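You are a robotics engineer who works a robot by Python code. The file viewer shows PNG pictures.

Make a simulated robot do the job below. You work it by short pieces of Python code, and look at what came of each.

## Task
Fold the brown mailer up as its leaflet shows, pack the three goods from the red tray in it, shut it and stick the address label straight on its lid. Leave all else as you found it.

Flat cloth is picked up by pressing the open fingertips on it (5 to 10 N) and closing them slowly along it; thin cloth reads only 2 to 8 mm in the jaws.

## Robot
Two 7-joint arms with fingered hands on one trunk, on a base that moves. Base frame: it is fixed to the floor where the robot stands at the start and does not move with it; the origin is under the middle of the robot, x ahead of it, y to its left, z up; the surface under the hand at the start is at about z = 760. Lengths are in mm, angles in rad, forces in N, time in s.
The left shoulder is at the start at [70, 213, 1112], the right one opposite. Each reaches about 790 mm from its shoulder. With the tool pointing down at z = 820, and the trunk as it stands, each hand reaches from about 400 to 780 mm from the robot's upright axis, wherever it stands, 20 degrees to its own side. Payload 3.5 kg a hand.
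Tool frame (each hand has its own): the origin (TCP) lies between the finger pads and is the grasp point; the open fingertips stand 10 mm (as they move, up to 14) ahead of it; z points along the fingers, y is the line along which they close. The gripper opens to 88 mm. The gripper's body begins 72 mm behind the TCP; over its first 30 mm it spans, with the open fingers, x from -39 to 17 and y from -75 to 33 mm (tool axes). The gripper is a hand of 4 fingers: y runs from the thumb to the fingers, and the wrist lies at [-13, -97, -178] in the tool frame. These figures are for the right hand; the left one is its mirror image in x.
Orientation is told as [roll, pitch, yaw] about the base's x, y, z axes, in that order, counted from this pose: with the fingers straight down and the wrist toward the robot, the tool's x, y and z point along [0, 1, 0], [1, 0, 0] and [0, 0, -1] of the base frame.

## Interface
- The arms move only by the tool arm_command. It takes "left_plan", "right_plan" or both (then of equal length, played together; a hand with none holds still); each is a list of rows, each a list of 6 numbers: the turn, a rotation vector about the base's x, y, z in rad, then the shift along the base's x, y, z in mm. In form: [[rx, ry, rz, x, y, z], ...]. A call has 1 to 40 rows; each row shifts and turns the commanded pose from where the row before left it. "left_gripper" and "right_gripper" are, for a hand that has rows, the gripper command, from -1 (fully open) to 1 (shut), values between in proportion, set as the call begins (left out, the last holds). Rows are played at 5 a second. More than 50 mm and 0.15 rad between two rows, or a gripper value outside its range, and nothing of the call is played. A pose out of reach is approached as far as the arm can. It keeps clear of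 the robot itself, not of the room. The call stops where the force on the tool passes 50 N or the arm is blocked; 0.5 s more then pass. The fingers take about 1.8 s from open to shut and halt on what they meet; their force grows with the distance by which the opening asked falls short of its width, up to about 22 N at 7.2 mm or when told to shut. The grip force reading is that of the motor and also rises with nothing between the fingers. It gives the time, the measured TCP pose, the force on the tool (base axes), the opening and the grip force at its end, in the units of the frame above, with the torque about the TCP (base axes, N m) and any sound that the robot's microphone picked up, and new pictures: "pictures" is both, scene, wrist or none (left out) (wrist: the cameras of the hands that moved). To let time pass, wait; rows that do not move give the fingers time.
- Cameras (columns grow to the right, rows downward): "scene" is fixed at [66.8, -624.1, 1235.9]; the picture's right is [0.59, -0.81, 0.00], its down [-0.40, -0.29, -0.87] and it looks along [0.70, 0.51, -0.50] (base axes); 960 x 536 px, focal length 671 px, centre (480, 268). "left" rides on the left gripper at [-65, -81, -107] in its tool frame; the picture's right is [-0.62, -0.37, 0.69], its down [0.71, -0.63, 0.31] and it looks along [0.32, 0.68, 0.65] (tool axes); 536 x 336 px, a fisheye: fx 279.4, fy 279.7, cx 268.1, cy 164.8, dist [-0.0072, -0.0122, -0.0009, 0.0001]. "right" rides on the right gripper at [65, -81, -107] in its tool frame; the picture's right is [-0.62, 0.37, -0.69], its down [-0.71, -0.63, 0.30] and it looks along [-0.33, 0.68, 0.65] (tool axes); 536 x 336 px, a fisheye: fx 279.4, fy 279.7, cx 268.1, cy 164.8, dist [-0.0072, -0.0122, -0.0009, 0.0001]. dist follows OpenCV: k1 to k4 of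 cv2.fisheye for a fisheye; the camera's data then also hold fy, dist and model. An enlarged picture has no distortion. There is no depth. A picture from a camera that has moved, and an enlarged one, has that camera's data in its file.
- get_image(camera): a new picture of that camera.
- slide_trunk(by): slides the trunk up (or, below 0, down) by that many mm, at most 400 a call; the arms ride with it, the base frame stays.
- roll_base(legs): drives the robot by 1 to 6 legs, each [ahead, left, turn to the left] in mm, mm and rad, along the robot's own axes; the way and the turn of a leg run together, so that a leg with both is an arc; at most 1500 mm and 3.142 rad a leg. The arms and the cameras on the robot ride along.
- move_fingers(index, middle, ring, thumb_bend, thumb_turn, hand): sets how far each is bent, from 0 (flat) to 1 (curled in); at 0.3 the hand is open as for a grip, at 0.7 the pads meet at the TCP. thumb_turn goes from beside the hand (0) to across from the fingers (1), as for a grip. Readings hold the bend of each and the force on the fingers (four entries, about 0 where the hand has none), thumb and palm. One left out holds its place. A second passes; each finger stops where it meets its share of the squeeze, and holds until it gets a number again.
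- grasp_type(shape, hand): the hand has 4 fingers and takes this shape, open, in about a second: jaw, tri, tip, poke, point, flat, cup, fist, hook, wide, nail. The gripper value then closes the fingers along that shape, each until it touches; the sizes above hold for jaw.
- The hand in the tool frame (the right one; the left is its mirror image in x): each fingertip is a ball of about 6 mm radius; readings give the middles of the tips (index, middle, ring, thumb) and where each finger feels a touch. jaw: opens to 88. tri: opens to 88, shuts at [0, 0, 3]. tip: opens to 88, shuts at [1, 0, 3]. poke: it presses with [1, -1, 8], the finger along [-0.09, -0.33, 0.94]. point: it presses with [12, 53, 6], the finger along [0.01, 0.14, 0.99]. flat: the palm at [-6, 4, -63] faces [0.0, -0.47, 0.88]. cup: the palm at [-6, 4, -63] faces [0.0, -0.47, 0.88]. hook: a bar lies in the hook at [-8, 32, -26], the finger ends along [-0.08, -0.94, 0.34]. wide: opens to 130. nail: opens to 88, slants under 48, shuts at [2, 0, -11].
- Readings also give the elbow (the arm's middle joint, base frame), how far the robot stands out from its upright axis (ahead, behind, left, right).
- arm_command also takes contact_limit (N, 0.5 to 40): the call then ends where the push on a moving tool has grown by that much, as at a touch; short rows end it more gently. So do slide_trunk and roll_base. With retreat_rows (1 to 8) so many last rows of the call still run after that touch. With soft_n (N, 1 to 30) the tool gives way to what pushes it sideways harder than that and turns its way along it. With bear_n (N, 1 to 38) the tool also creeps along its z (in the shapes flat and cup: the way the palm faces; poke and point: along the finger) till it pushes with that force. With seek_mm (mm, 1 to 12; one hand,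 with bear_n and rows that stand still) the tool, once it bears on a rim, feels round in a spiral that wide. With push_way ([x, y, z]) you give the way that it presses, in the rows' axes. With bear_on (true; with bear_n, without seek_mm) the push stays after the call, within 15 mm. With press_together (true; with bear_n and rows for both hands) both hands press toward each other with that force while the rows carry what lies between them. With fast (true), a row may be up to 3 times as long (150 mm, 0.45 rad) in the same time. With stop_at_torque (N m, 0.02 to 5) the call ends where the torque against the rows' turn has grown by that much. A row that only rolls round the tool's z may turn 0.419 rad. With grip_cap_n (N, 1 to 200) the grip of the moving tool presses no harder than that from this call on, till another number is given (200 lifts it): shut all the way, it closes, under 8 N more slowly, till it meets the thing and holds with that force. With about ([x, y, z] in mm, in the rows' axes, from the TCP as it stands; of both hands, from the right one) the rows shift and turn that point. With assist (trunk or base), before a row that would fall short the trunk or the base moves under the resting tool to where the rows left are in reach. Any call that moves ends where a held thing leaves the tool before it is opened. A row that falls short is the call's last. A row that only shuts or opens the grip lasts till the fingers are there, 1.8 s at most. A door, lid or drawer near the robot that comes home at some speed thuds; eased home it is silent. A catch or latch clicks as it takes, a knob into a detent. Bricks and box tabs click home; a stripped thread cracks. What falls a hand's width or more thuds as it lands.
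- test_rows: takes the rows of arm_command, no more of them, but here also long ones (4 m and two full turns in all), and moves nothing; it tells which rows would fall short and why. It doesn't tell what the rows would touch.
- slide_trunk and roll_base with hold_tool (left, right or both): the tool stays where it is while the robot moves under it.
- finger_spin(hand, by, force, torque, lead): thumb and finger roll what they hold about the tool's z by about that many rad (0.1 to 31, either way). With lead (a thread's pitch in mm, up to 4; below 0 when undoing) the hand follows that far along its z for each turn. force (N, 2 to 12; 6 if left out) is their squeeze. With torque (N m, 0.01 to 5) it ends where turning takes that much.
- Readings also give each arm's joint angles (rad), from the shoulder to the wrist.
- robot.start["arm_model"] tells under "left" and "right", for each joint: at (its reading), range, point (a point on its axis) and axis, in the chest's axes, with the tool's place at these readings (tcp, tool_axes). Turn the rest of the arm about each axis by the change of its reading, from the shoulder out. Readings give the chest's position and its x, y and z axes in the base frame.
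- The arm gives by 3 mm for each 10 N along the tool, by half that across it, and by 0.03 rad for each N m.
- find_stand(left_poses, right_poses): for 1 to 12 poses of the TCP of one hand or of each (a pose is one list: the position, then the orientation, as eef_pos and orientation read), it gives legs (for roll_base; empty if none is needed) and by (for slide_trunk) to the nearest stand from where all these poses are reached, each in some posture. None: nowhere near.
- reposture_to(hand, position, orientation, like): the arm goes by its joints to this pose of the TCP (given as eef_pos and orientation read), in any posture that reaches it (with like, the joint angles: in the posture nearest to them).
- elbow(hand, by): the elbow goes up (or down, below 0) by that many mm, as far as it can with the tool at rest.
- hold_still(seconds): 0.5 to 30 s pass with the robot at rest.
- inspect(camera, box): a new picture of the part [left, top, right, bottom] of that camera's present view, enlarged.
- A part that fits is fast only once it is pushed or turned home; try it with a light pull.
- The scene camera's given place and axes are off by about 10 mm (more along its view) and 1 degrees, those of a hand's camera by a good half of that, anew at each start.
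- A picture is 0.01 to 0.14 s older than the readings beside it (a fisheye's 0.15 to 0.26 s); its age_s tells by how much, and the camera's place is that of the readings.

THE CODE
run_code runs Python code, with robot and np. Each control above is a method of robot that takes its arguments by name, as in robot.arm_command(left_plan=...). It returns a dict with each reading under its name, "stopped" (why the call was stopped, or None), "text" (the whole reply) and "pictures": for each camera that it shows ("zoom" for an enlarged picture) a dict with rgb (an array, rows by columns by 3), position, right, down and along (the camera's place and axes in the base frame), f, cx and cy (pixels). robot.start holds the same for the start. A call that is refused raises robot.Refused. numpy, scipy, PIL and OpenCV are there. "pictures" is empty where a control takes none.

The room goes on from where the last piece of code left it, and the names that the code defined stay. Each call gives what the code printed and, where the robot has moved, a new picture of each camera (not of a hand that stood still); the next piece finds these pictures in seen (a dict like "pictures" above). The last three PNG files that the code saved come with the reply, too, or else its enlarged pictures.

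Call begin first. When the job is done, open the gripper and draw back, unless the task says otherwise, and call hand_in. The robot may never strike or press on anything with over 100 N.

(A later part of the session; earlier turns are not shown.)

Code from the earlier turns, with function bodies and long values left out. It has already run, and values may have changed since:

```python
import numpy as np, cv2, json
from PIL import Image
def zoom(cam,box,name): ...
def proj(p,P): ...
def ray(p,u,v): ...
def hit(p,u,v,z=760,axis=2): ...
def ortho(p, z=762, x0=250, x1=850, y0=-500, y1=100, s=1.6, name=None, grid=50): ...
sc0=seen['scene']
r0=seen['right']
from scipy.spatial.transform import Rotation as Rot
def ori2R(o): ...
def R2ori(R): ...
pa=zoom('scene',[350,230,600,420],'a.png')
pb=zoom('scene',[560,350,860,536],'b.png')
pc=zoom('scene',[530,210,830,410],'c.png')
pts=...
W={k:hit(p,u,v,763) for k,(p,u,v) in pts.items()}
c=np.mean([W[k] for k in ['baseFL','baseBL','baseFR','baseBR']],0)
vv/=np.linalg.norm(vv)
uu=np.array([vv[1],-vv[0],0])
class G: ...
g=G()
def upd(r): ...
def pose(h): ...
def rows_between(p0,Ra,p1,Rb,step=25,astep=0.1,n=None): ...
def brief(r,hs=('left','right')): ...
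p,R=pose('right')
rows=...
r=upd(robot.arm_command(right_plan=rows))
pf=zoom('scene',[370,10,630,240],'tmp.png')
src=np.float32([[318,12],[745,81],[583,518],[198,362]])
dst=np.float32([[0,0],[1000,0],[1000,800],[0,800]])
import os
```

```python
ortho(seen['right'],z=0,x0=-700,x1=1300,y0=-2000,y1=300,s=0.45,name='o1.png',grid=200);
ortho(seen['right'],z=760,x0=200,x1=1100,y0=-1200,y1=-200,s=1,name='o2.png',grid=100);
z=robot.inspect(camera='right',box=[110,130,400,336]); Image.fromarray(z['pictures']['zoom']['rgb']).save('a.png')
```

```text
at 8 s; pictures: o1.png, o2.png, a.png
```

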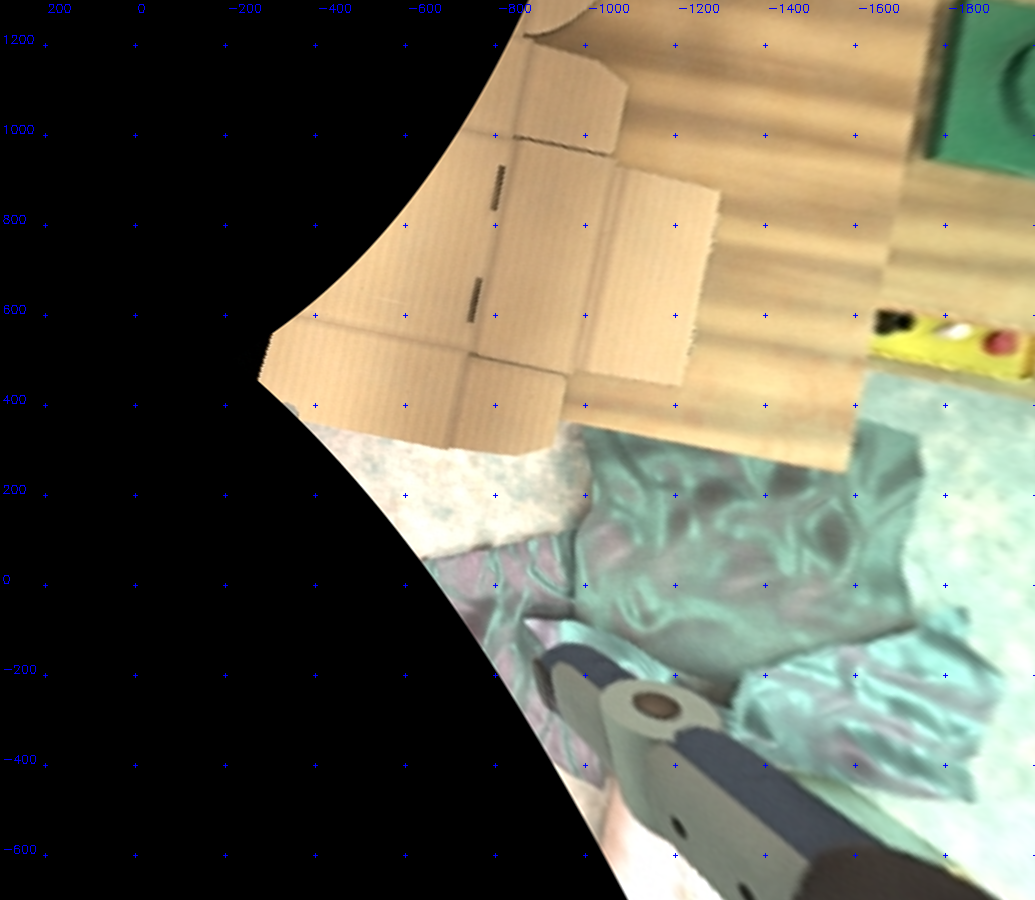

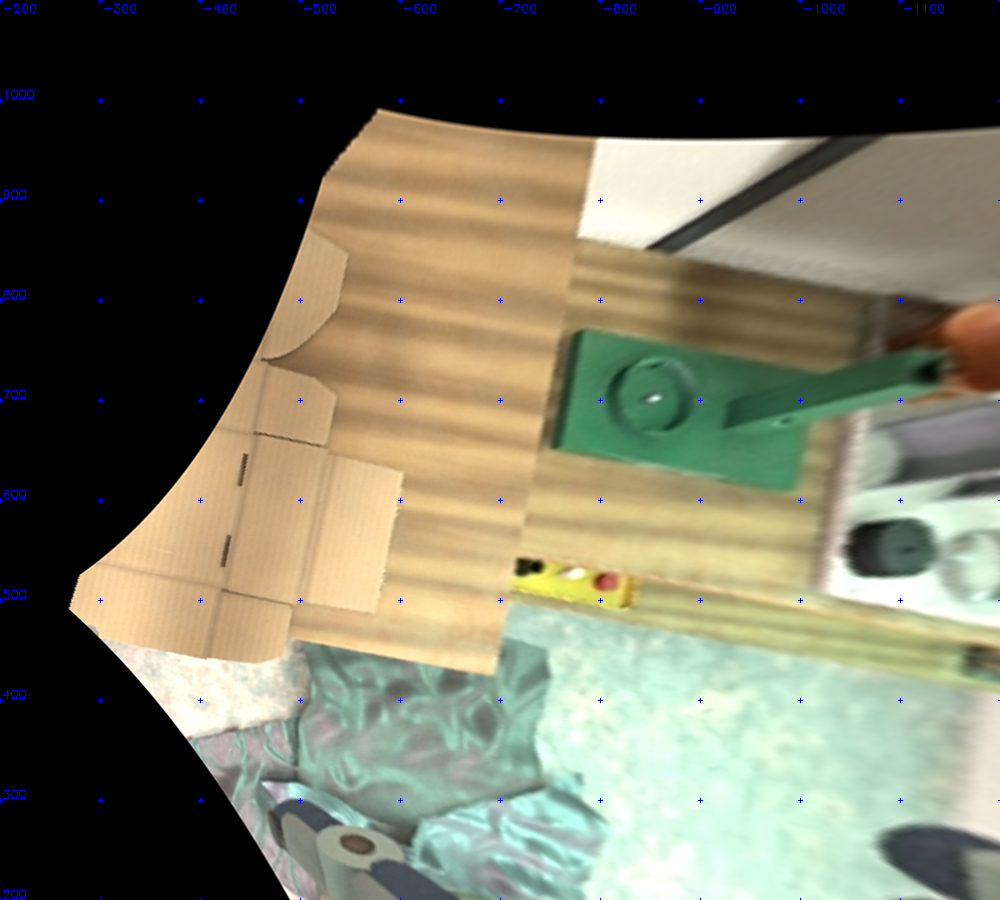

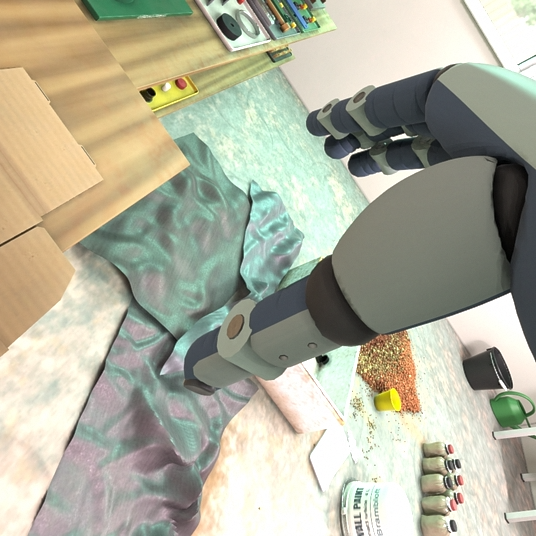

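```python
p,R=pose('right')
for o in ([0,0.3,-1.9],[0.3,0.2,-1.7],[0,0.4,-1.6],[-0.3,0.3,-1.7]):
    Rt=ori2R(o)
    rows=rows_between(p,R,[400,-400,1000],Rt)
    print(o,(Rt@np.array([-0.33,0.68,0.65])).round(2),robot.test_rows(right_plan=rows)['text'][:300])
```

```text
[0, 0.3, -1.9] [-0.46 -0.33 -0.82] every row is in reach
right fingertips at the last pose, as now bent (base frame): [[388.0, -445.0, 983.0], [375.0, -441.0, 982.0], [361.0, -437.0, 985.0], [414.0, -354.0, 1014.0]]
[0.3, 0.2, -1.7] [-0.19 -0.5  -0.84] every row is in reach
right fingertips at the last pose, as now bent (base frame): [[398.0, -448.0, 990.0], [385.0, -446.0, 984.0], [371.0, -444.0, 983.0], [406.0, -351.0, 1009.0]]
[0, 0.4, -1.6] [-0.34 -0.36 -0.86] every row is in reach
right fingertips at the last pose, as now bent (base frame): [[402.0, -444.0, 979.0], [388.0, -444.0, 978.0], [374.0, -445.0, 980.0], [400.0, -353.0, 1018.0]]
[-0.3, 0.3, -1.7] [-0.57 -0.43 -0.7 ] every row is in reach
right fingertips at the last pose, as now bent (base frame): [[397.0, -446.0, 982.0], [383.0, -446.0, 985.0], [370.0, -446.0, 992.0], [405.0, -352.0, 1014.0]]
at 8 s; pictures: scene
```

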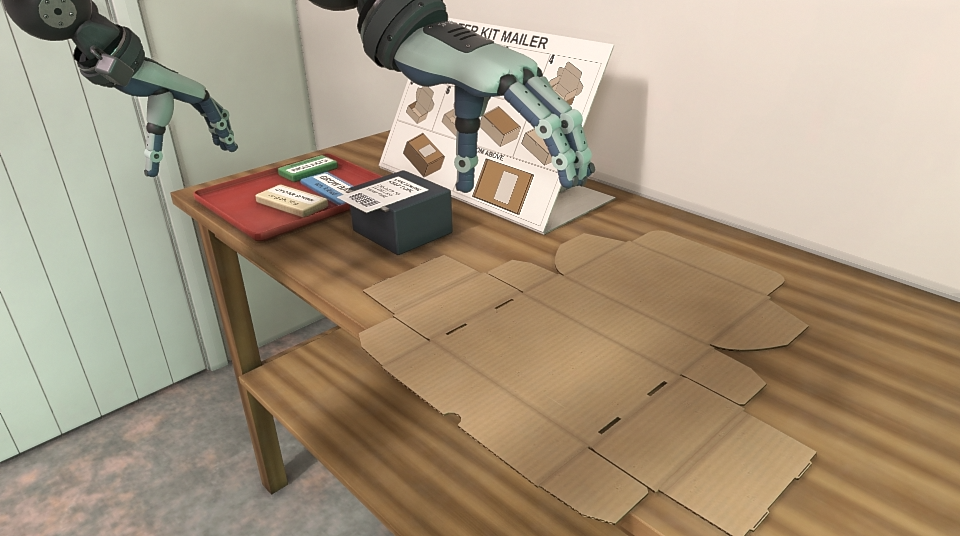

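```python
rows=rows_between(p,R,[350,-400,1000],ori2R([0,0.45,-1.9]))
r=upd(robot.arm_command(right_plan=rows,pictures='wrist')); brief(r)
pr=robot.get_image(camera='right')['pictures']['right']
ortho(pr,z=0,x0=-900,x1=700,y0=-1400,y1=500,s=0.5,name='o1.png',grid=200);
```

```text
t=10.6 stopped=None
 l p=[463.8, 70.6, 970.3] o=[0.001, 0.002, 0.0] F=[0.5, 0.0, 0.4] w=87.9 ff=[0.0, 0.1, 0.1, 0.0, 0.0, 0.0]
 r p=[348.5, -398.8, 1001.5] o=[0.005, 0.446, -1.907] F=[0.9, -0.7, -0.1] w=88.0 ff=[0.1, 0.0, 0.0, 0.0, 0.0, 0.1]
at 11 s; pictures: scene, right, o1.png
```

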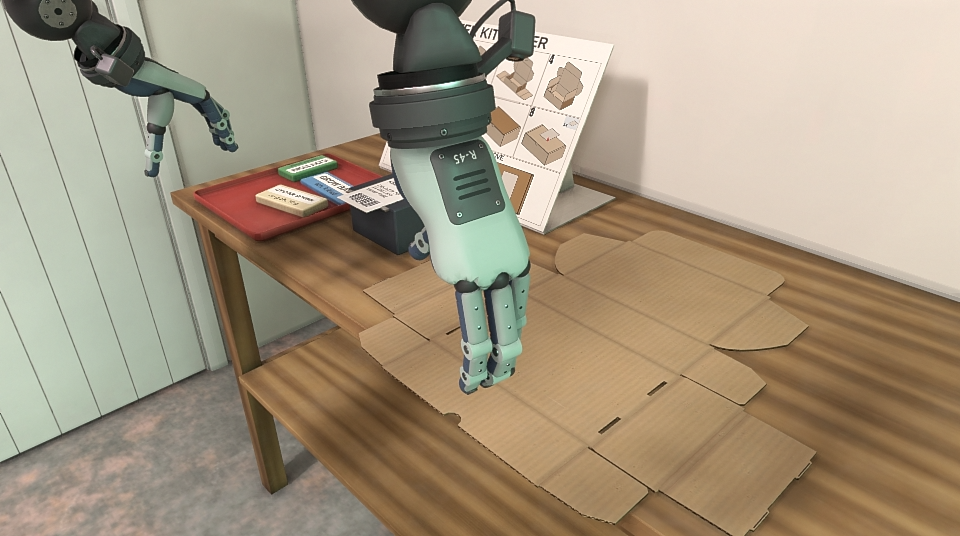

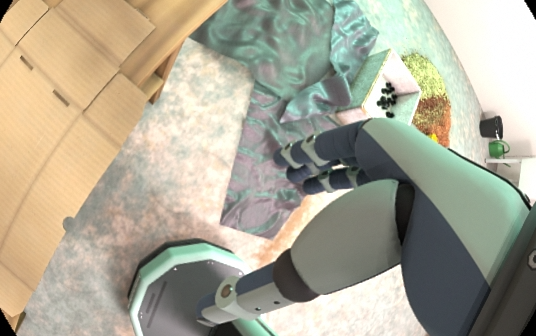

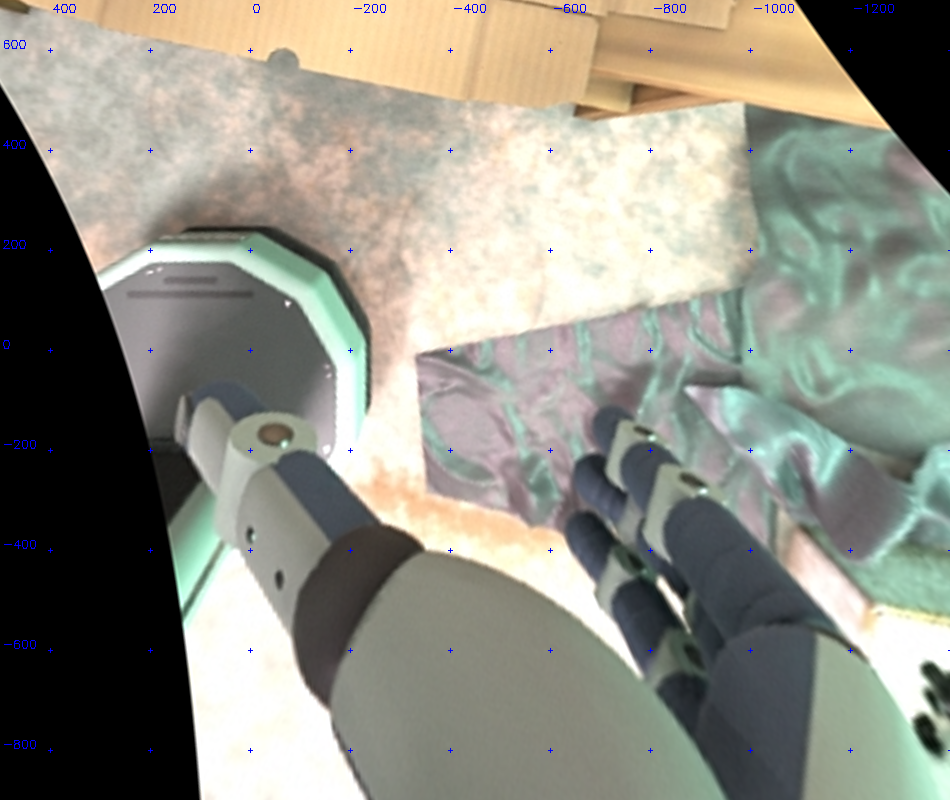

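```python
def go(h,p,R,step=30,astep=0.12,quiet=False,**kw):
    p0,Ra=pose(h)
    if R is None: R=Ra
    rows=rows_between(p0,Ra,np.asarray(p,float),R,step,astep)
    r=None
    for i in range(0,len(rows),40):
        r=upd(robot.arm_command(**{h+'_plan':rows[i:i+40]},**kw))
        if r['stopped']: break
    if not quiet or r['stopped']: brief(r,(h,))
    return r
go('right',[430,-230,1000],ori2R([0,0,-0.3]))
r=upd(robot.roll_base(legs=[[100,-75,0],[0,0,-0.40]])); print(r['text'])
```

```text
t=13.3 stopped=None
 r p=[411.8, -266.2, 998.3] o=[0.064, 0.091, -0.636] F=[0.3, -0.3, -0.5] w=88.0 ff=[0.1, 0.1, 0.1, 0.0, 0.1, 0.1]
  >> right hand out of reach, approached as far as the arm can: row 12 (row 12: the arm would meet the robot's body; short by 13.0 mm and 0.122 rad)
t: 15.9
left_eef_pos: [553.5, -188.8, 970.7]
left_orientation: [0.002, 0.0, -0.4]
left_force: [0.7, -0.1, -0.2]
left_ft_torque: [0.01, 0.0, 0.02]
left_gripper_width: 87.9
left_gripper_force: 0.1
left_shape: jaw
left_bend: [0.3, 0.3, 0.3, 0.3, 0.97]
left_finger forces: [0.1, 0.1, 0.0, 0.1, 0.1, 0.0]
left_fingertips: [[-4.6, 49.1, 2.1], [9.3, 49.8, 3.1], [23.1, 49.4, -0.4], [-0.3, -49.4, 0.3]]
left_joint angles: [2.648, 0.072, 0.686, 2.168, 0.644, 0.04, 0.3]
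left_elbow: [394.8, 34.1, 1359.6]
right_eef_pos: [377.0, -479.6, 999.8]
right_orientation: [0.06, 0.088, -1.037]
right_force: [-0.2, 0.1, 0.7]
right_ft_torque: [-0.01, 0.02, 0.0]
right_gripper_width: 88.0
right_gripper_force: 0.1
right_shape: jaw
right_bend: [0.3, 0.3, 0.3, 0.3, 0.97]
right_finger forces: [0.1, 0.1, 0.0, 0.1, 0.1, 0.0]
right_fingertips: [[4.7, 49.3, 2.0], [-9.6, 49.8, 2.5], [-23.3, 50.1, -1.1], [0.2, -50.2, 1.0]]
right_joint angles: [2.967, -0.332, -0.288, 2.382, -0.157, -0.136, 0.581]
right_elbow: [188.1, -248.2, 1386.9]
trunk travel left (down, up): [-676.0, 164.0]
robot x, y, heading: [96.6, -74.5, -0.405]
stands out: [527.0, 265.0, 290.0, 328.0]
chest position: [102.7, -75.8, 1112.2]
chest axes: [[0.9215, -0.3884, -0.0022], [0.3884, 0.9215, -0.0004], [0.0022, -0.0005, 1.0]]
at 16 s; pictures: scene, right, left
```

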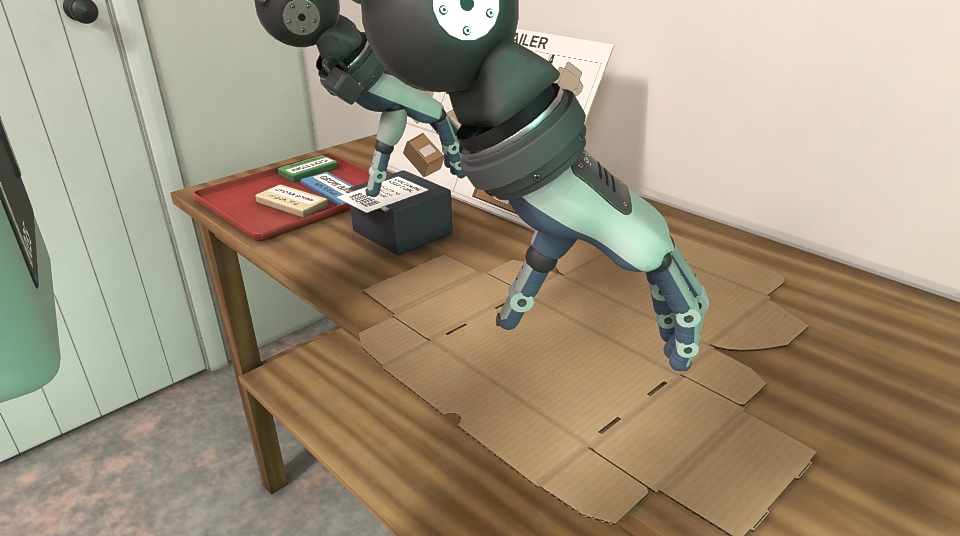

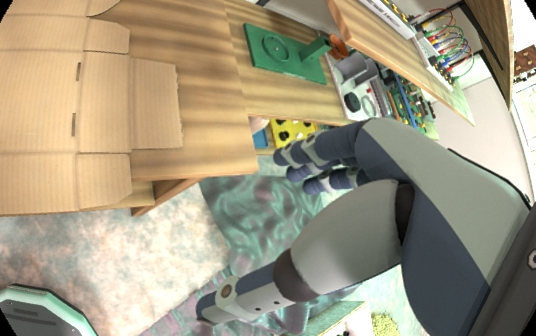

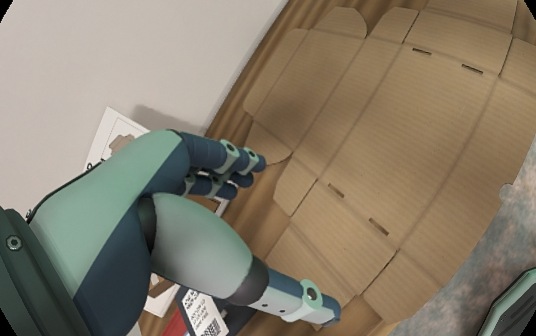

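```python
go('left',[560,-60,1000],ori2R([0,0,-0.4]),quiet=True)
cam=np.array(sc0['position'])
P=np.array([480,-420,950.]); xd=P+np.array([0,0,50])-cam; xd/=np.linalg.norm(xd)
zd=np.array([0,0,-1.]); zd-=xd*(zd@xd); zd/=np.linalg.norm(zd); Rt=np.stack([xd,np.cross(zd,xd),zd],1)
print(R2ori(Rt))
go('right',P,Rt)
def toolview(h,xplane=-10,s=2.0,y0=-150,y1=120,z0=-220,z1=30):
    p,R=pose(h)
    ys=y0+np.arange(int((y1-y0)*s))/s; zs=z0+np.arange(int((z1-z0)*s))/s
    Z,Y=np.meshgrid(zs,ys,indexing='ij')
    Pw=p+np.stack([np.full_like(Y,xplane),Y,Z],-1)@R.T
    uv=proj(sc0,Pw); b=[max(0,uv[...,0].min()),max(0,uv[...,1].min()),min(960,uv[...,0].max()),min(536,uv[...,1].max())]
    z=robot.inspect(camera='scene',box=[int(x) for x in b])['pictures']['zoom']
    uv=proj(z,Pw).astype(np.float32)
    im=cv2.remap(np.ascontiguousarray(z['rgb']),uv[...,0],uv[...,1],cv2.INTER_CUBIC)
    for y in range(int(np.ceil(y0/20)*20),y1,20):
        for zz in range(int(np.ceil(z0/20)*20),z1,20):
            cv2.drawMarker(im,(int((y-y0)*s),int((zz-z0)*s)),(255,0,0),cv2.MARKER_CROSS,9 if (y==0 or zz==0) else 4,1)
    for t in g.S[h+'_fingertips']:
        cv2.circle(im,(int((t[1]-y0)*s),int((t[2]-z0)*s)),int(6*s),(255,255,0),1)
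    return im
ims=[]
def gripcmd(h,v,n=1,**kw):
    return upd(robot.arm_command(**{h+'_plan':[[0]*6]*n,h+'_gripper':v},**kw))
ims.append(toolview('right'))
gripcmd('right',0); ims.append(toolview('right')); print(g.S['right_fingertips'],g.S['right_bend'])
gripcmd('right',1); ims.append(toolview('right')); print(g.S['right_fingertips'],g.S['right_bend'])
for sh in ['flat','point','poke']:
    upd(robot.grasp_type(shape=sh,hand='right')); ims.append(toolview('right')); print(sh,g.S['right_fingertips'],g.S['right_bend'])
Image.fromarray(np.vstack([np.hstack(ims[:3]),np.hstack(ims[3:])])).save('h1.png')
ims=[]
upd(robot.grasp_type(shape='nail',hand='right')); ims.append(toolview('right')); print('nail',g.S['right_fingertips'],g.S['right_bend'])
for v in (0.1,0.5,1):
    gripcmd('right',v); ims.append(toolview('right')); print(v,g.S['right_gripper_width'],g.S['right_fingertips'],g.S['right_bend'])
for sh in ['hook','wide']:
    upd(robot.grasp_type(shape=sh,hand='right')); ims.append(toolview('right')); print(sh,g.S['right_fingertips'],g.S['right_bend'])
Image.fromarray(np.vstack([np.hstack(ims[:3]),np.hstack(ims[3:])])).save('h2.png')
```

```text
[-0.4730986   0.         -1.11200069]
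t=19.1 stopped=None
 r p=[377.8, -479.4, 998.0] o=[0.049, 0.089, -1.036] F=[-0.3, 0.4, 0.2] w=88.0 ff=[0.1, 0.0, 0.0, 0.0, 0.0, 0.0]
  >> right hand out of reach, approached as far as the arm can: row 1 (row 1: the arm would meet the robot's body; short by 24.0 mm and 0.105 rad)
[[5.5, 27.3, 2.8], [-9.2, 29.2, 3.4], [-22.7, 29.2, 0.0], [-0.1, -27.6, 1.9]] [0.5, 0.49, 0.5, 0.5, 1.0]
[[5.2, -0.4, 2.6], [-9.5, 1.5, 2.8], [-23.1, 1.8, 0.8], [-1.1, -6.5, 3.1]] [0.7, 0.72, 0.71, 0.7, 1.0]
flat [[11.3, 79.5, -17.7], [-8.3, 85.4, -10.9], [-27.6, 76.5, -14.1], [34.2, 45.9, -38.0]] [0.02, 0.04, 0.06, 0.32, 0.16]
point [[12.1, 55.6, -1.4], [-8.1, -7.5, -44.1], [-20.8, -9.4, -47.2], [16.6, 28.4, -23.1]] [0.26, 0.96, 0.96, 0.97, 0.61]
poke [[1.7, 2.1, 3.0], [-7.2, -3.6, -37.0], [-21.2, -5.3, -41.0], [10.9, 1.4, -30.9]] [0.69, 0.91, 0.91, 1.0, 0.9]
nail [[-0.3, 46.6, 2.6], [-6.6, -2.9, -38.8], [-20.9, -5.8, -45.6], [0.6, -47.0, 1.9]] [0.32, 0.93, 0.95, 0.34, 0.98]
0.1 39.5 [[1.7, 25.1, -10.3], [-6.8, -2.7, -39.8], [-20.8, -6.8, -46.8], [-0.4, -25.5, -11.0]] [0.6, 0.93, 0.95, 0.39, 1.0]
0.5 21.3 [[1.9, 16.0, -10.4], [-6.6, -4.1, -40.6], [-21.2, -6.1, -45.6], [1.1, -17.0, -11.9]] [0.71, 0.93, 0.95, 0.5, 1.0]
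1 0.0 [[2.4, 2.7, -9.8], [-7.1, -3.1, -40.2], [-21.2, -6.1, -45.6], [1.1, -5.3, -11.3]] [0.76, 0.93, 0.95, 0.55, 1.0]
hook [[5.7, 29.1, -11.4], [-9.6, 33.1, -7.2], [-23.4, 29.2, -11.0], [39.7, 42.0, -35.3]] [0.57, 0.5, 0.53, 0.77, 0.16]
wide [[5.0, 68.1, -11.4], [-8.6, 66.1, -9.4], [-23.5, 67.4, -11.9], [6.7, -63.6, -6.5]] [0.15, 0.19, 0.16, 0.0, 0.77]
at 34 s; pictures: scene, right, left, h1.png, h2.png
```

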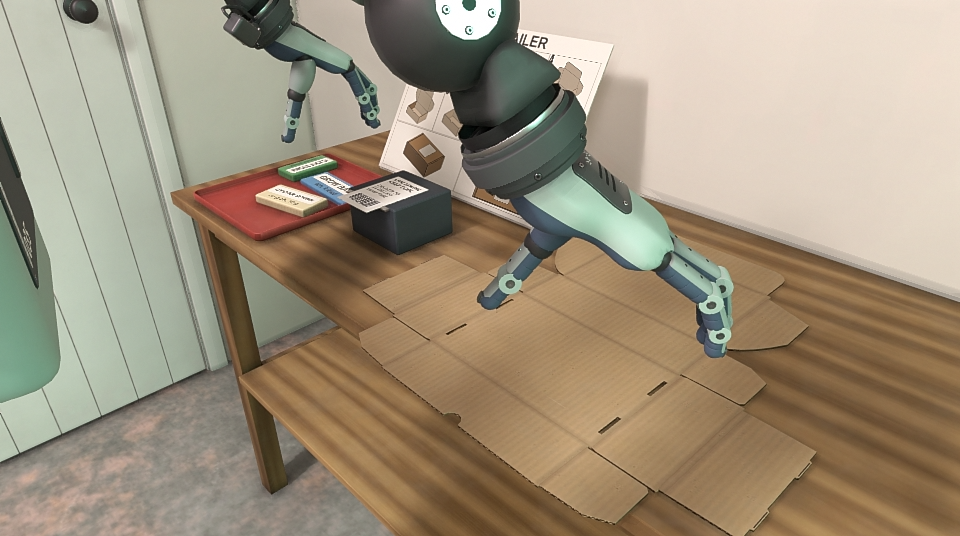

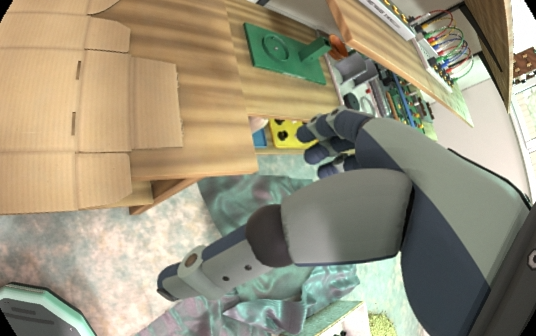

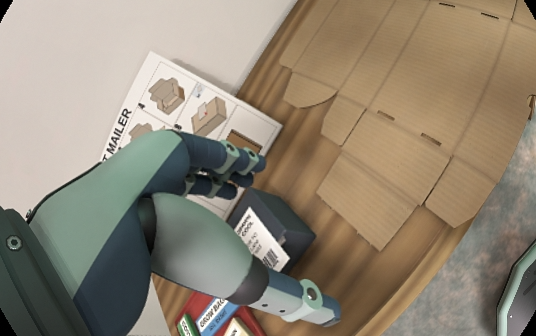

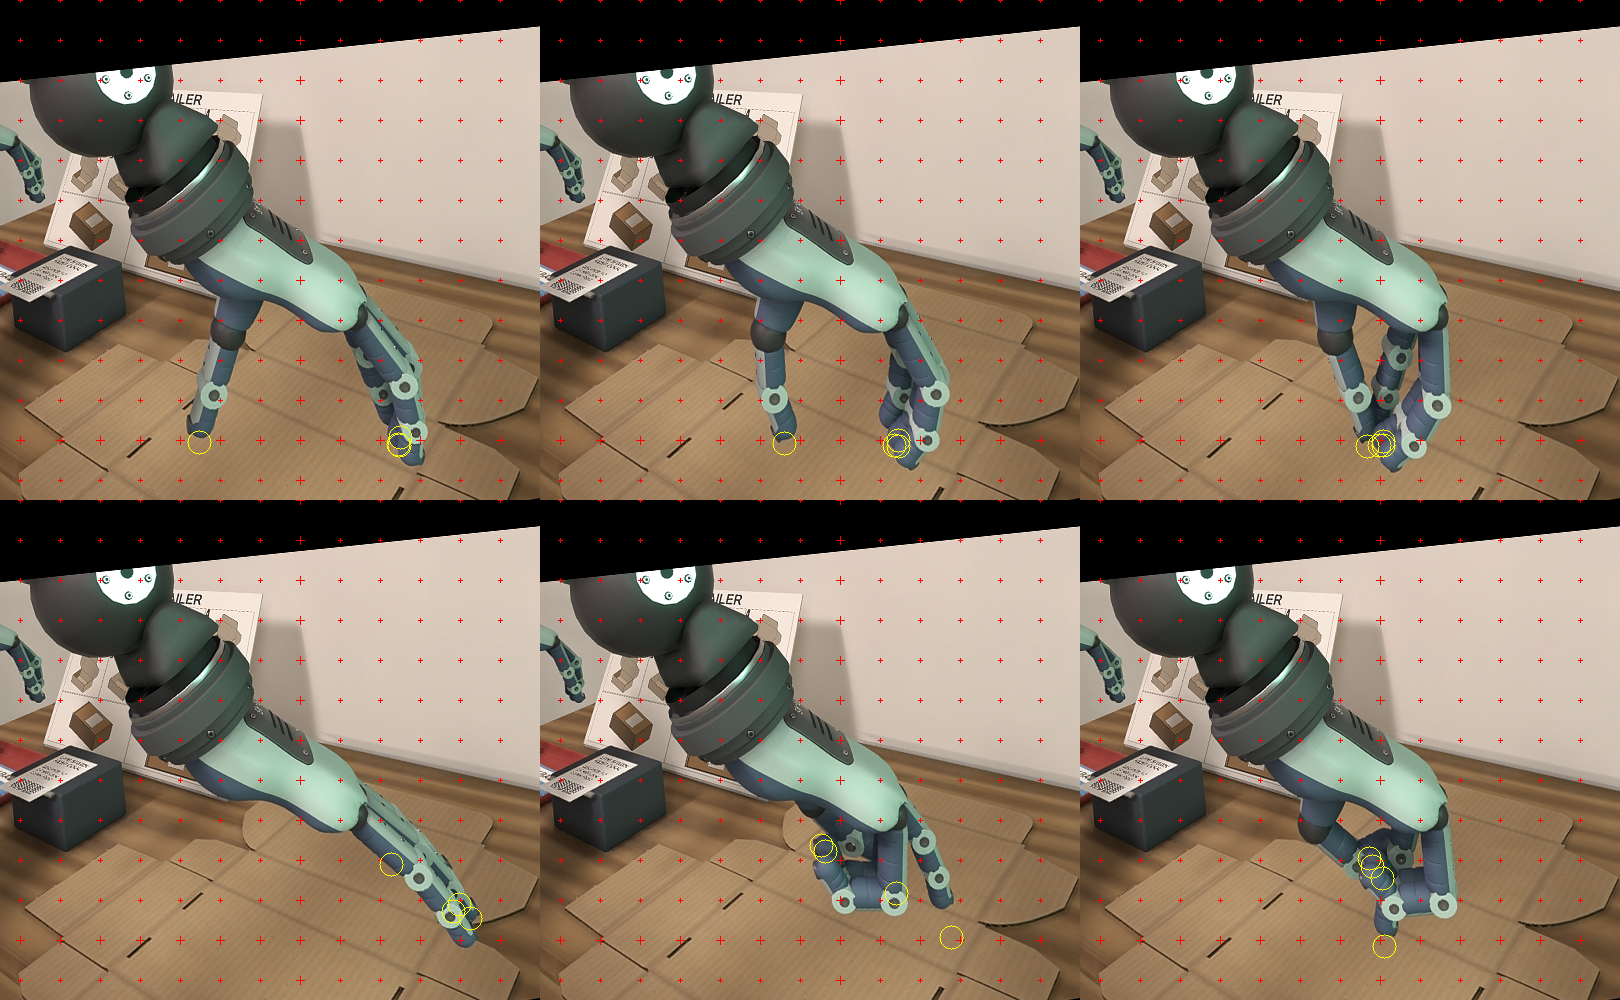

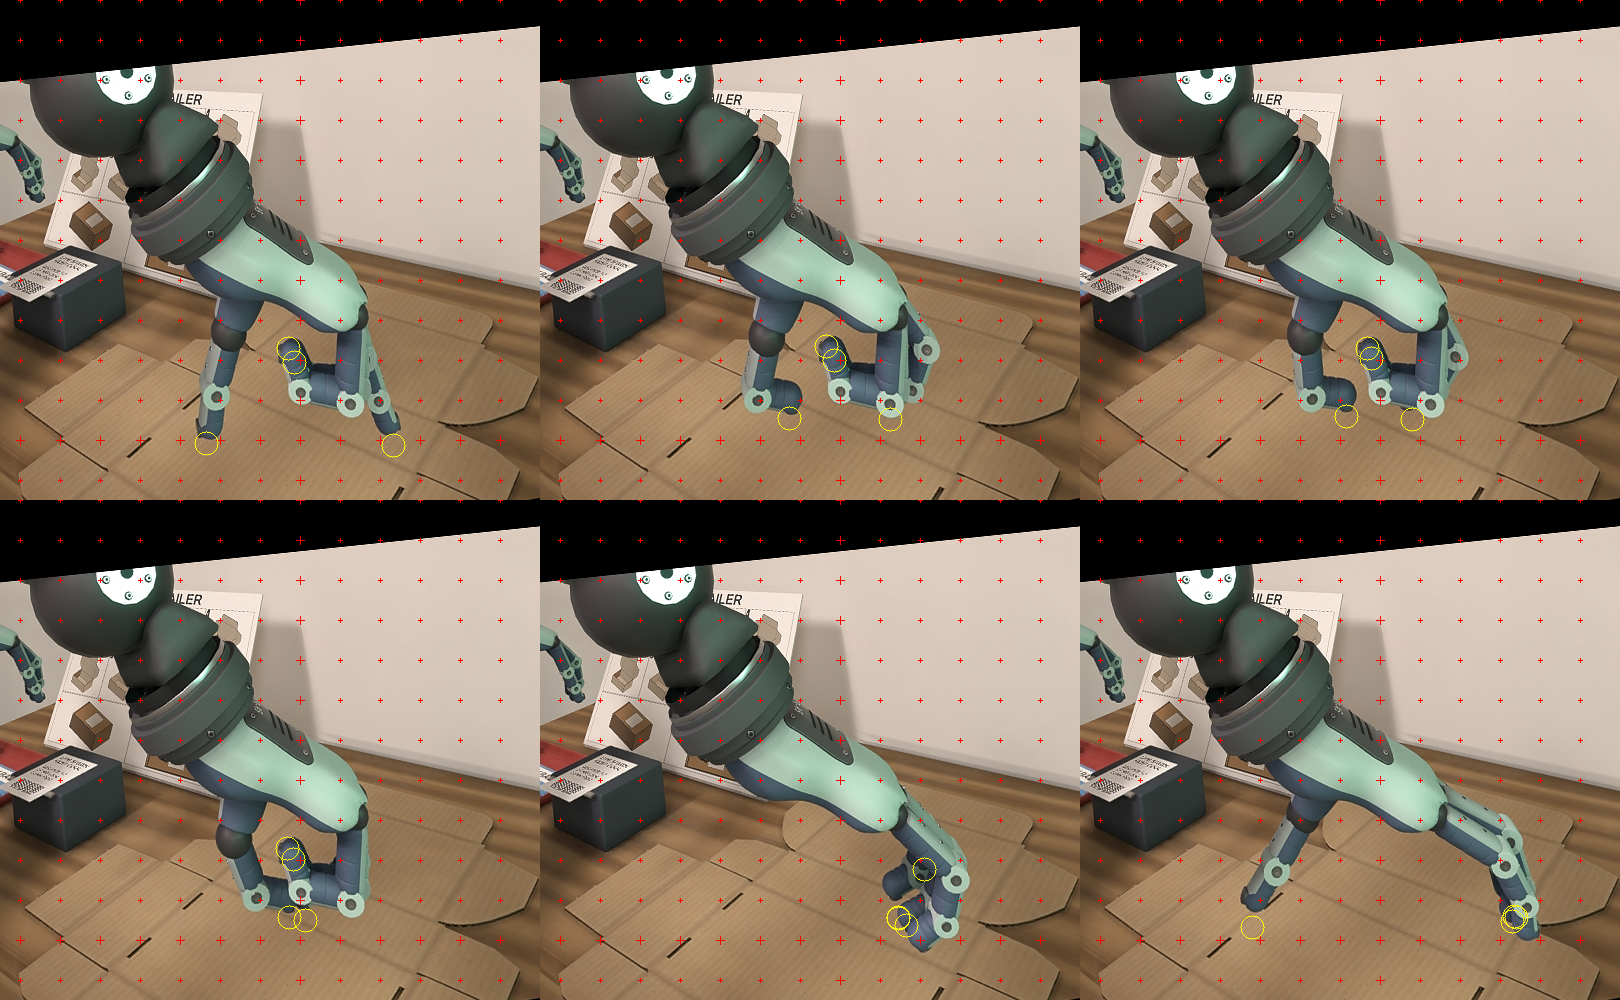

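```python
from scipy.optimize import least_squares
AM=robot.start['arm_model']
def chest(S=None):
    S=S or g.S
    C=np.array(S['chest axes'],float).T
    return np.array(S['chest position'],float),C
print(chest())
def fk(h,q,ch=None):
    m=AM[h]; Rr=np.eye(3); t=np.zeros(3); pts=[]
    for i in range(7):
        a=np.array(m['axis'][i],float); a/=np.linalg.norm(a); pt=np.array(m['point'][i],float)
        pts.append(Rr@pt+t)
        th=q[i]-m['at'][i]; K=np.array([[0,-a[2],a[1]],[a[2],0,-a[0]],[-a[1],a[0],0]])
        Ri=np.eye(3)+np.sin(th)*K+(1-np.cos(th))*K@K
        t=t+Rr@(pt-Ri@pt); Rr=Rr@Ri
    p=Rr@np.array(m['tcp'])+t; R=Rr@np.array(m['tool_axes']).T
    cp,C=ch or chest()
    return cp+C@p, C@R, cp+np.array(pts)@C.T
for h in ('left','right'):
    p,R,pts=fk(h,g.S[h+'_joint angles']); print(p.round(1),g.S[h+'_eef_pos'],R2ori(R).round(3),g.S[h+'_orientation'],pts[3].round(),g.S[h+'_elbow'])
```

```text
(array([ 102.7,  -75.7, 1111.8]), array([[ 9.216e-01,  3.882e-01,  2.200e-03],
       [-3.882e-01,  9.216e-01, -3.000e-04],
       [-2.100e-03, -5.000e-04,  1.000e+00]]))
[ 559.3  -58.4 1001.6] [561.5, -59.5, 1001.6] [-0.001 -0.001 -0.398] [0.0, 0.0, -0.398] [ 390.  193. 1353.] [390.1, 190.3, 1352.1]
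[ 376.3 -478.4  999.5] [377.7, -479.4, 997.9] [ 0.05   0.086 -1.037] [0.049, 0.089, -1.036] [ 189. -243. 1384.] [187.4, -245.0, 1384.6]
at 34 s; pictures: none, as the robot has not moved
```

```python
QN={'left':np.array([2.2,0.7,0.3,1.8,0.3,0.2,0.3]),'right':np.array([2.2,0.7,0.3,1.8,0.3,-0.2,-0.3])}
def ik(h,p,R,q0=None,qn=None,w=0.5,ch=None):
    lo,hi=np.array(AM[h]['range']).T
    q0=np.clip(np.array(g.S[h+'_joint angles'] if q0 is None else q0,float),lo+0.03,hi-0.03)
    qn=q0 if qn is None else qn
    ch=ch or chest()
    def f(q):
        pp,RR,_=fk(h,q,ch)
        return np.r_[pp-p,200*Rot.from_matrix(RR@R.T).as_rotvec(),w*(q-qn)]
    s=least_squares(f,q0,bounds=(lo+0.02,hi-0.02),max_nfev=60)
    return s.x,np.linalg.norm(s.fun[:6])
def postures(h,p,R,n=25,ch=None):
    lo,hi=np.array(AM[h]['range']).T; out=[]; rs=np.random.RandomState(0)
    for i in range(n):
        q,e=ik(h,p,R,lo+(hi-lo)*(0.1+0.8*rs.rand(7)),w=0.05,ch=ch)
        if e<1: out.append(q)
    out.sort(key=lambda q:q[0])
    for q in out: print(q.round(2),'elbow',fk(h,q,ch)[2][3].round(),'margin %.2f'%np.min(np.minimum(q-lo,hi-q)))
    return out
o=postures('right',np.array([540,-450,920.]),ori2R([0,0,-0.4]))
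```

```text
[-1.08  2.49 -2.09  1.85  1.01  0.28 -0.41] elbow [ 231. -531. 1219.] margin 0.07
[ 1.63  0.72  1.7   1.79  1.39  0.48 -0.57] elbow [ 236. -550. 1130.] margin 0.08
[ 1.67  0.72  1.63  1.8   1.35  0.46 -0.56] elbow [ 235. -550. 1139.] margin 0.11
[ 1.7   0.72  1.59  1.8   1.33  0.44 -0.55] elbow [ 234. -550. 1145.] margin 0.13
[ 1.72  0.72  1.56  1.81  1.31  0.43 -0.54] elbow [ 234. -549. 1149.] margin 0.15
[ 1.8   0.72  1.44  1.82  1.25  0.4  -0.51] elbow [ 232. -547. 1164.] margin 0.22
[ 1.84  0.71  1.39  1.82  1.22  0.38 -0.5 ] elbow [ 232. -546. 1172.] margin 0.25
[ 1.88  0.71  1.33  1.83  1.18  0.36 -0.49] elbow [ 231. -544. 1180.] margin 0.29
[ 1.92  0.7   1.27  1.83  1.15  0.34 -0.47] elbow [ 231. -542. 1188.] margin 0.32
[ 1.94  0.69  1.24  1.84  1.13  0.33 -0.46] elbow [ 231. -541. 1192.] margin 0.34
[ 1.94  0.69  1.24  1.84  1.13  0.33 -0.46] elbow [ 231. -541. 1193.] margin 0.34
[ 2.07  0.65  1.05  1.85  1.01  0.28 -0.41] elbow [ 231. -530. 1219.] margin 0.46
[ 2.09  0.63  1.01  1.86  0.98  0.26 -0.39] elbow [ 231. -527. 1225.] margin 0.49
[ 2.14  0.61  0.94  1.86  0.93  0.25 -0.37] elbow [ 232. -522. 1235.] margin 0.54
[ 2.29  0.48  0.67  1.89  0.72  0.17 -0.27] elbow [ 237. -492. 1274.] margin 0.63
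[ 2.36  0.38  0.53  1.9   0.58  0.14 -0.2 ] elbow [ 242. -468. 1294.] margin 0.60
[ 2.45 -0.38 -0.29  1.91 -0.38  0.1   0.27] elbow [ 304. -279. 1308.] margin 0.02
[ 2.45  0.17  0.28  1.91  0.31  0.09 -0.07] elbow [ 256. -417. 1321.] margin 0.51
[ 2.45 -0.37 -0.28  1.91 -0.35  0.1   0.26] elbow [ 303. -283. 1310.] margin 0.04
[ 2.48 -0.24 -0.14  1.92 -0.2   0.08  0.18] elbow [ 291. -312. 1322.] margin 0.16
[ 2.49 -0.2  -0.1   1.92 -0.16  0.08  0.16] elbow [ 288. -322. 1325.] margin 0.20
at 34 s; pictures: none, as the robot has not moved
```

```python
upd(robot.grasp_type(shape='jaw',hand='right'))
r=upd(robot.reposture_to(hand='right',position=[540,-450,950],orientation=[0,0,-0.4],like=[2.4,0.45,0.55,1.95,0.6,0.1,-0.2])); brief(r); print(r['right_joint angles'])
```

```text
t=37.6 stopped=None
 l p=[561.5, -59.8, 1001.3] o=[0.0, 0.0, -0.398] F=[-0.2, -0.3, -0.2] w=87.9 ff=[0.1, 0.1, 0.0, 0.0, 0.0, 0.0]
 r p=[539.9, -449.8, 950.4] o=[-0.001, 0.005, -0.4] F=[-0.5, -0.2, -0.1] w=83.0 ff=[0.0, 0.0, 0.1, 0.0, 0.0, 0.0]
[2.428, 0.41, 0.578, 1.902, 0.651, 0.068, -0.215]
at 38 s; pictures: scene, right
```

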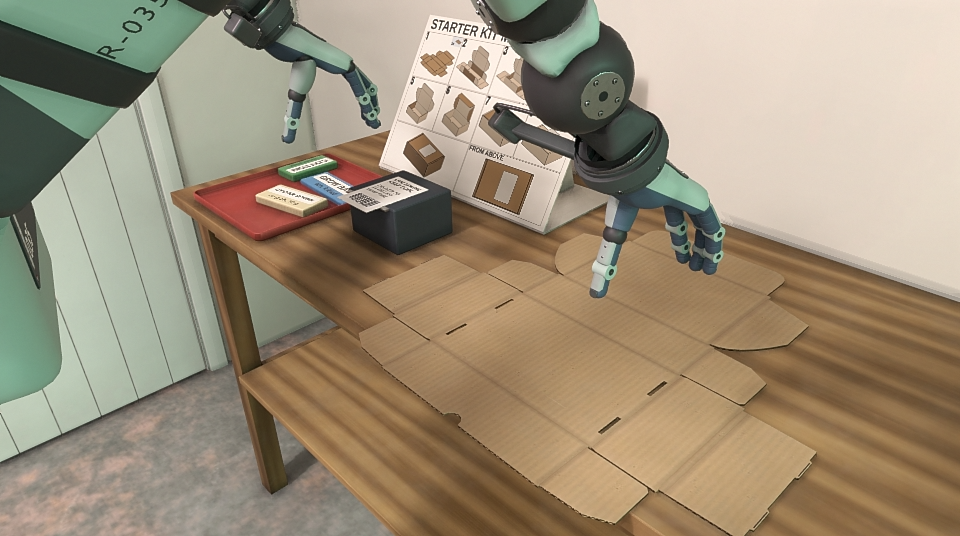

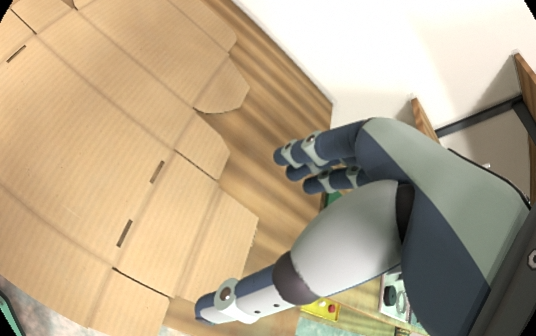

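```python
def tips(h,S=None):
    S=S or g.S
    p=np.array(S[h+'_eef_pos']); R=ori2R(S[h+'_orientation'])
    return p+np.array(S[h+'_fingertips'])@R.T
cal=[]
def calshot(h,k=3):
    T=tips(h)[k]; uv=proj(sc0,T)
    b=[int(uv[0]-80),int(uv[1]-45),int(uv[0]+80),int(uv[1]+45)]
    b=[max(0,b[0]),max(0,b[1]),min(960,b[2]),min(536,b[3])]
    z=robot.inspect(camera='scene',box=b)['pictures']['zoom']
    w=robot.get_image(camera=h)['pictures'][h]
    cal.append(dict(T=T,z=z,h=h,S=g.S,w=w))
gripcmd('right',-1)
for P in [(560,-480,810),(720,-480,810),(700,-300,810),(560,-300,810),(620,-380,950),(500,-500,950)]:
    go('right',P,ori2R([0,0,-0.4]),quiet=True); calshot('right')
go('right',(540,-520,950),None,quiet=True)
for P in [(640,-150,820),(650,60,900),(740,-170,850)]:
    go('left',P,ori2R([0,0,-0.4]),quiet=True); calshot('left')
go('left',(620,-100,950),None,quiet=True)
def montage():
    ims=[]
    for c_ in cal:
        z=c_['z']; uv=proj(z,c_['T']); d=(c_['T']-z['position'])@z['along']; sc=z['f']/d
        M=np.float32([[5/sc*1.0,0,150-uv[0]*5/sc],[0,5/sc,150-uv[1]*5/sc]])
        im=cv2.warpAffine(z['rgb'],M,(300,300),flags=cv2.INTER_CUBIC)
        cv2.circle(im,(150,150),30,(255,255,0),1); c_['M']=M
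        ims.append(im)
    Image.fromarray(np.vstack([np.hstack(ims[i:i+3]) for i in (0,3,6)])).save('m.png')
montage()
```

```text
at 59 s; pictures: scene, right, left, m.png
```

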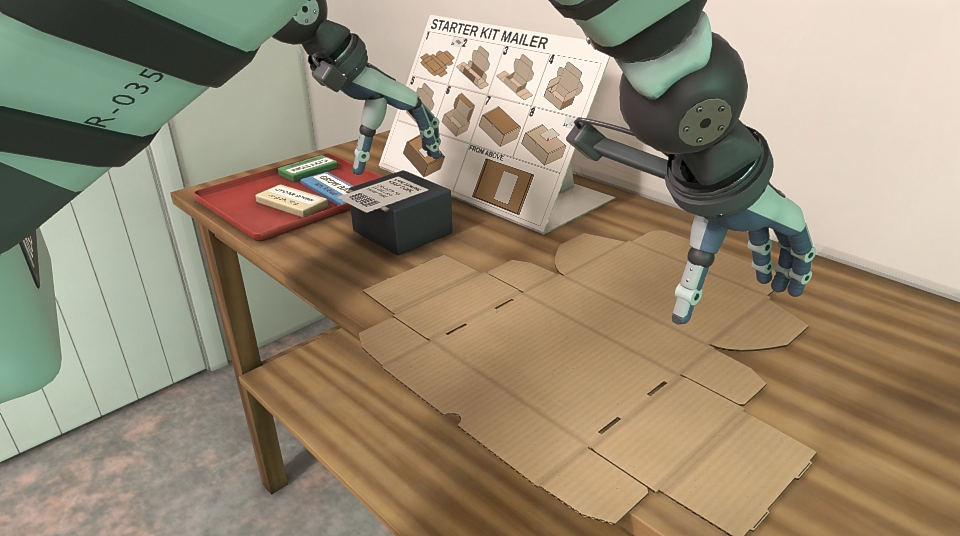

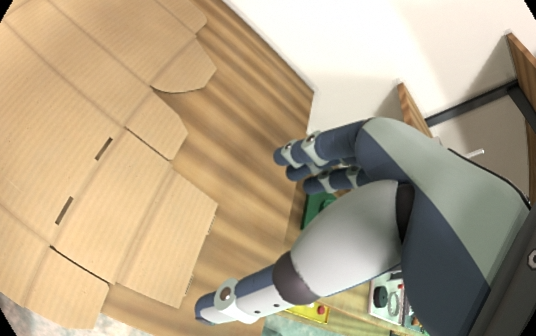

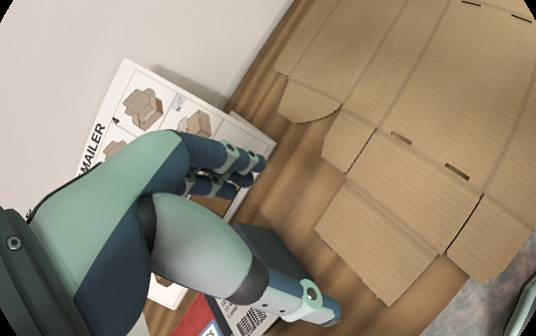

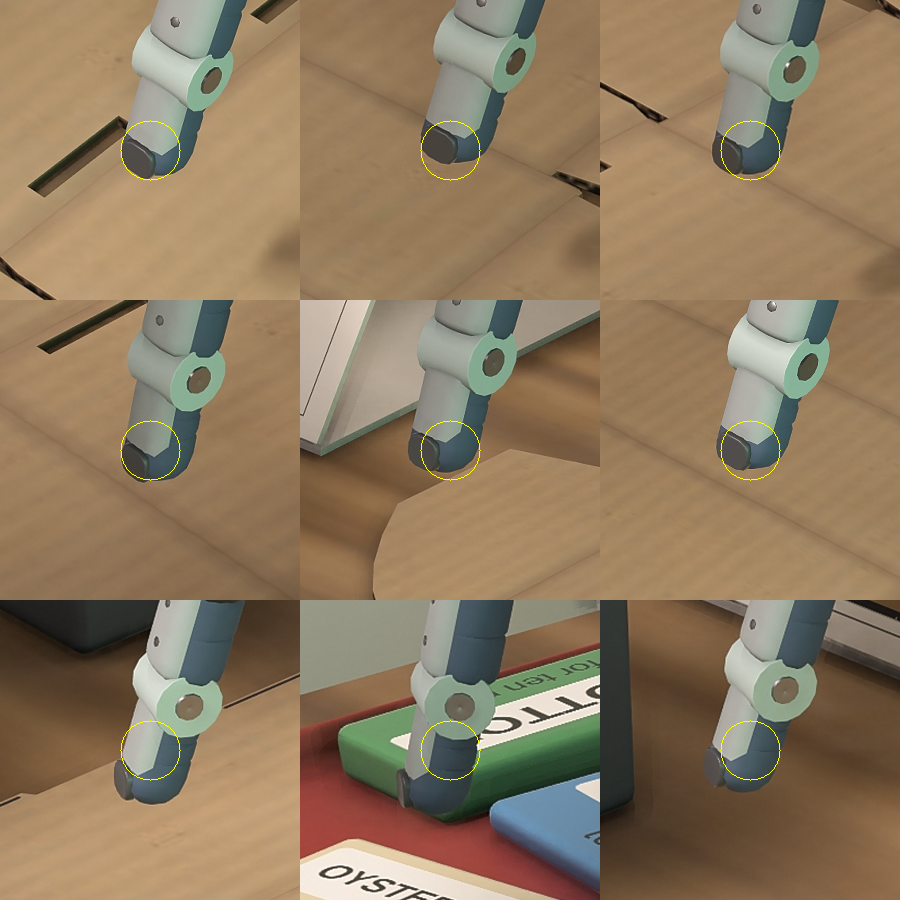

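```python
disc=[(211,80),(216,62),(194,69),(198,81),(193,63),(207,67),(186,107),(157,108),(184,90)]
tipc=[(156,147),(157,134),(150,144),(157,150),(144,142),(153,139),(152,173),(140,185),(143,163)]
def corr(p,x):
    q=dict(p); Rm=Rot.from_rotvec(x[:3]).as_matrix()
    for k in ('right','down','along'): q[k]=Rm@np.asarray(p[k])
    q['position']=np.asarray(p['position'])+x[3:6]; return q
def res(x):
    out=[]
    for c_,d,t in zip(cal,disc,tipc):
        z=corr(c_['z'],x); M=c_['M']; R=ori2R(c_['S'][c_['h']+'_orientation'])
        a=M@np.r_[proj(z,c_['T']),1]; b=M@np.r_[proj(z,c_['T']+R@x[6:9]),1]
        out+=list((a-t)/5/1.0)+list((b-d)/5/0.6)
    return np.r_[out,x[:3]/0.017,x[3:6]/12]
s=least_squares(res,np.r_[np.zeros(6),-7,5,-18]); XS=s.x[:6]; print(s.x.round(4)); print(s.fun[:36].reshape(-1,4).round(1))
def SC(p): return corr(p,XS)
sc=SC(sc0)
for zz in (762,):
    W={k:hit(SC(p),u,v,zz) for k,(p,u,v) in pts.items()}
    c=np.mean([W[k] for k in ['baseFL','baseBL','baseFR','baseBR']],0)
    vv=(W['baseFL']+W['baseBL']-W['baseFR']-W['baseBR']); vv/=np.linalg.norm(vv); uu=np.array([vv[1],-vv[0],0])
    print(c,uu,np.degrees(np.arctan2(uu[1],uu[0])))
    for k,w in W.items(): print(k,np.round([(w-c)@uu,(w-c)@vv],1),end='; ')
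```

```text
[ 1.9600e-02  5.9000e-03 -9.8000e-03 -1.0879e+00 -2.3963e+00 -3.0668e+00
 -6.5760e+00  5.6314e+00 -1.8230e+01]
[[ 1.4 -1.8  1.5 -1.1]
 [-0.2 -0.5 -0.5  0.2]
 [ 0.4  1.4  0.9  3.3]
 [ 0.   1.3 -0.5  2.6]
 [-0.2  0.3 -0.6  1. ]
 [-0.3 -0.7 -0.4 -0.2]
 [-0.6 -0.8 -1.  -4. ]
 [-0.5  1.   1.4  0. ]
 [-0.1 -0.1 -0.8 -1.8]]
Traceback (most recent call last):
  File "code17", line 18, in <module>
    W={k:hit(SC(p),u,v,zz) for k,(p,u,v) in pts.items()}
                                            ^^^^^^^^^
AttributeError: 'numpy.ndarray' object has no attribute 'items'. Did you mean: 'item'?
at 59 s; pictures: none, as the robot has not moved
```

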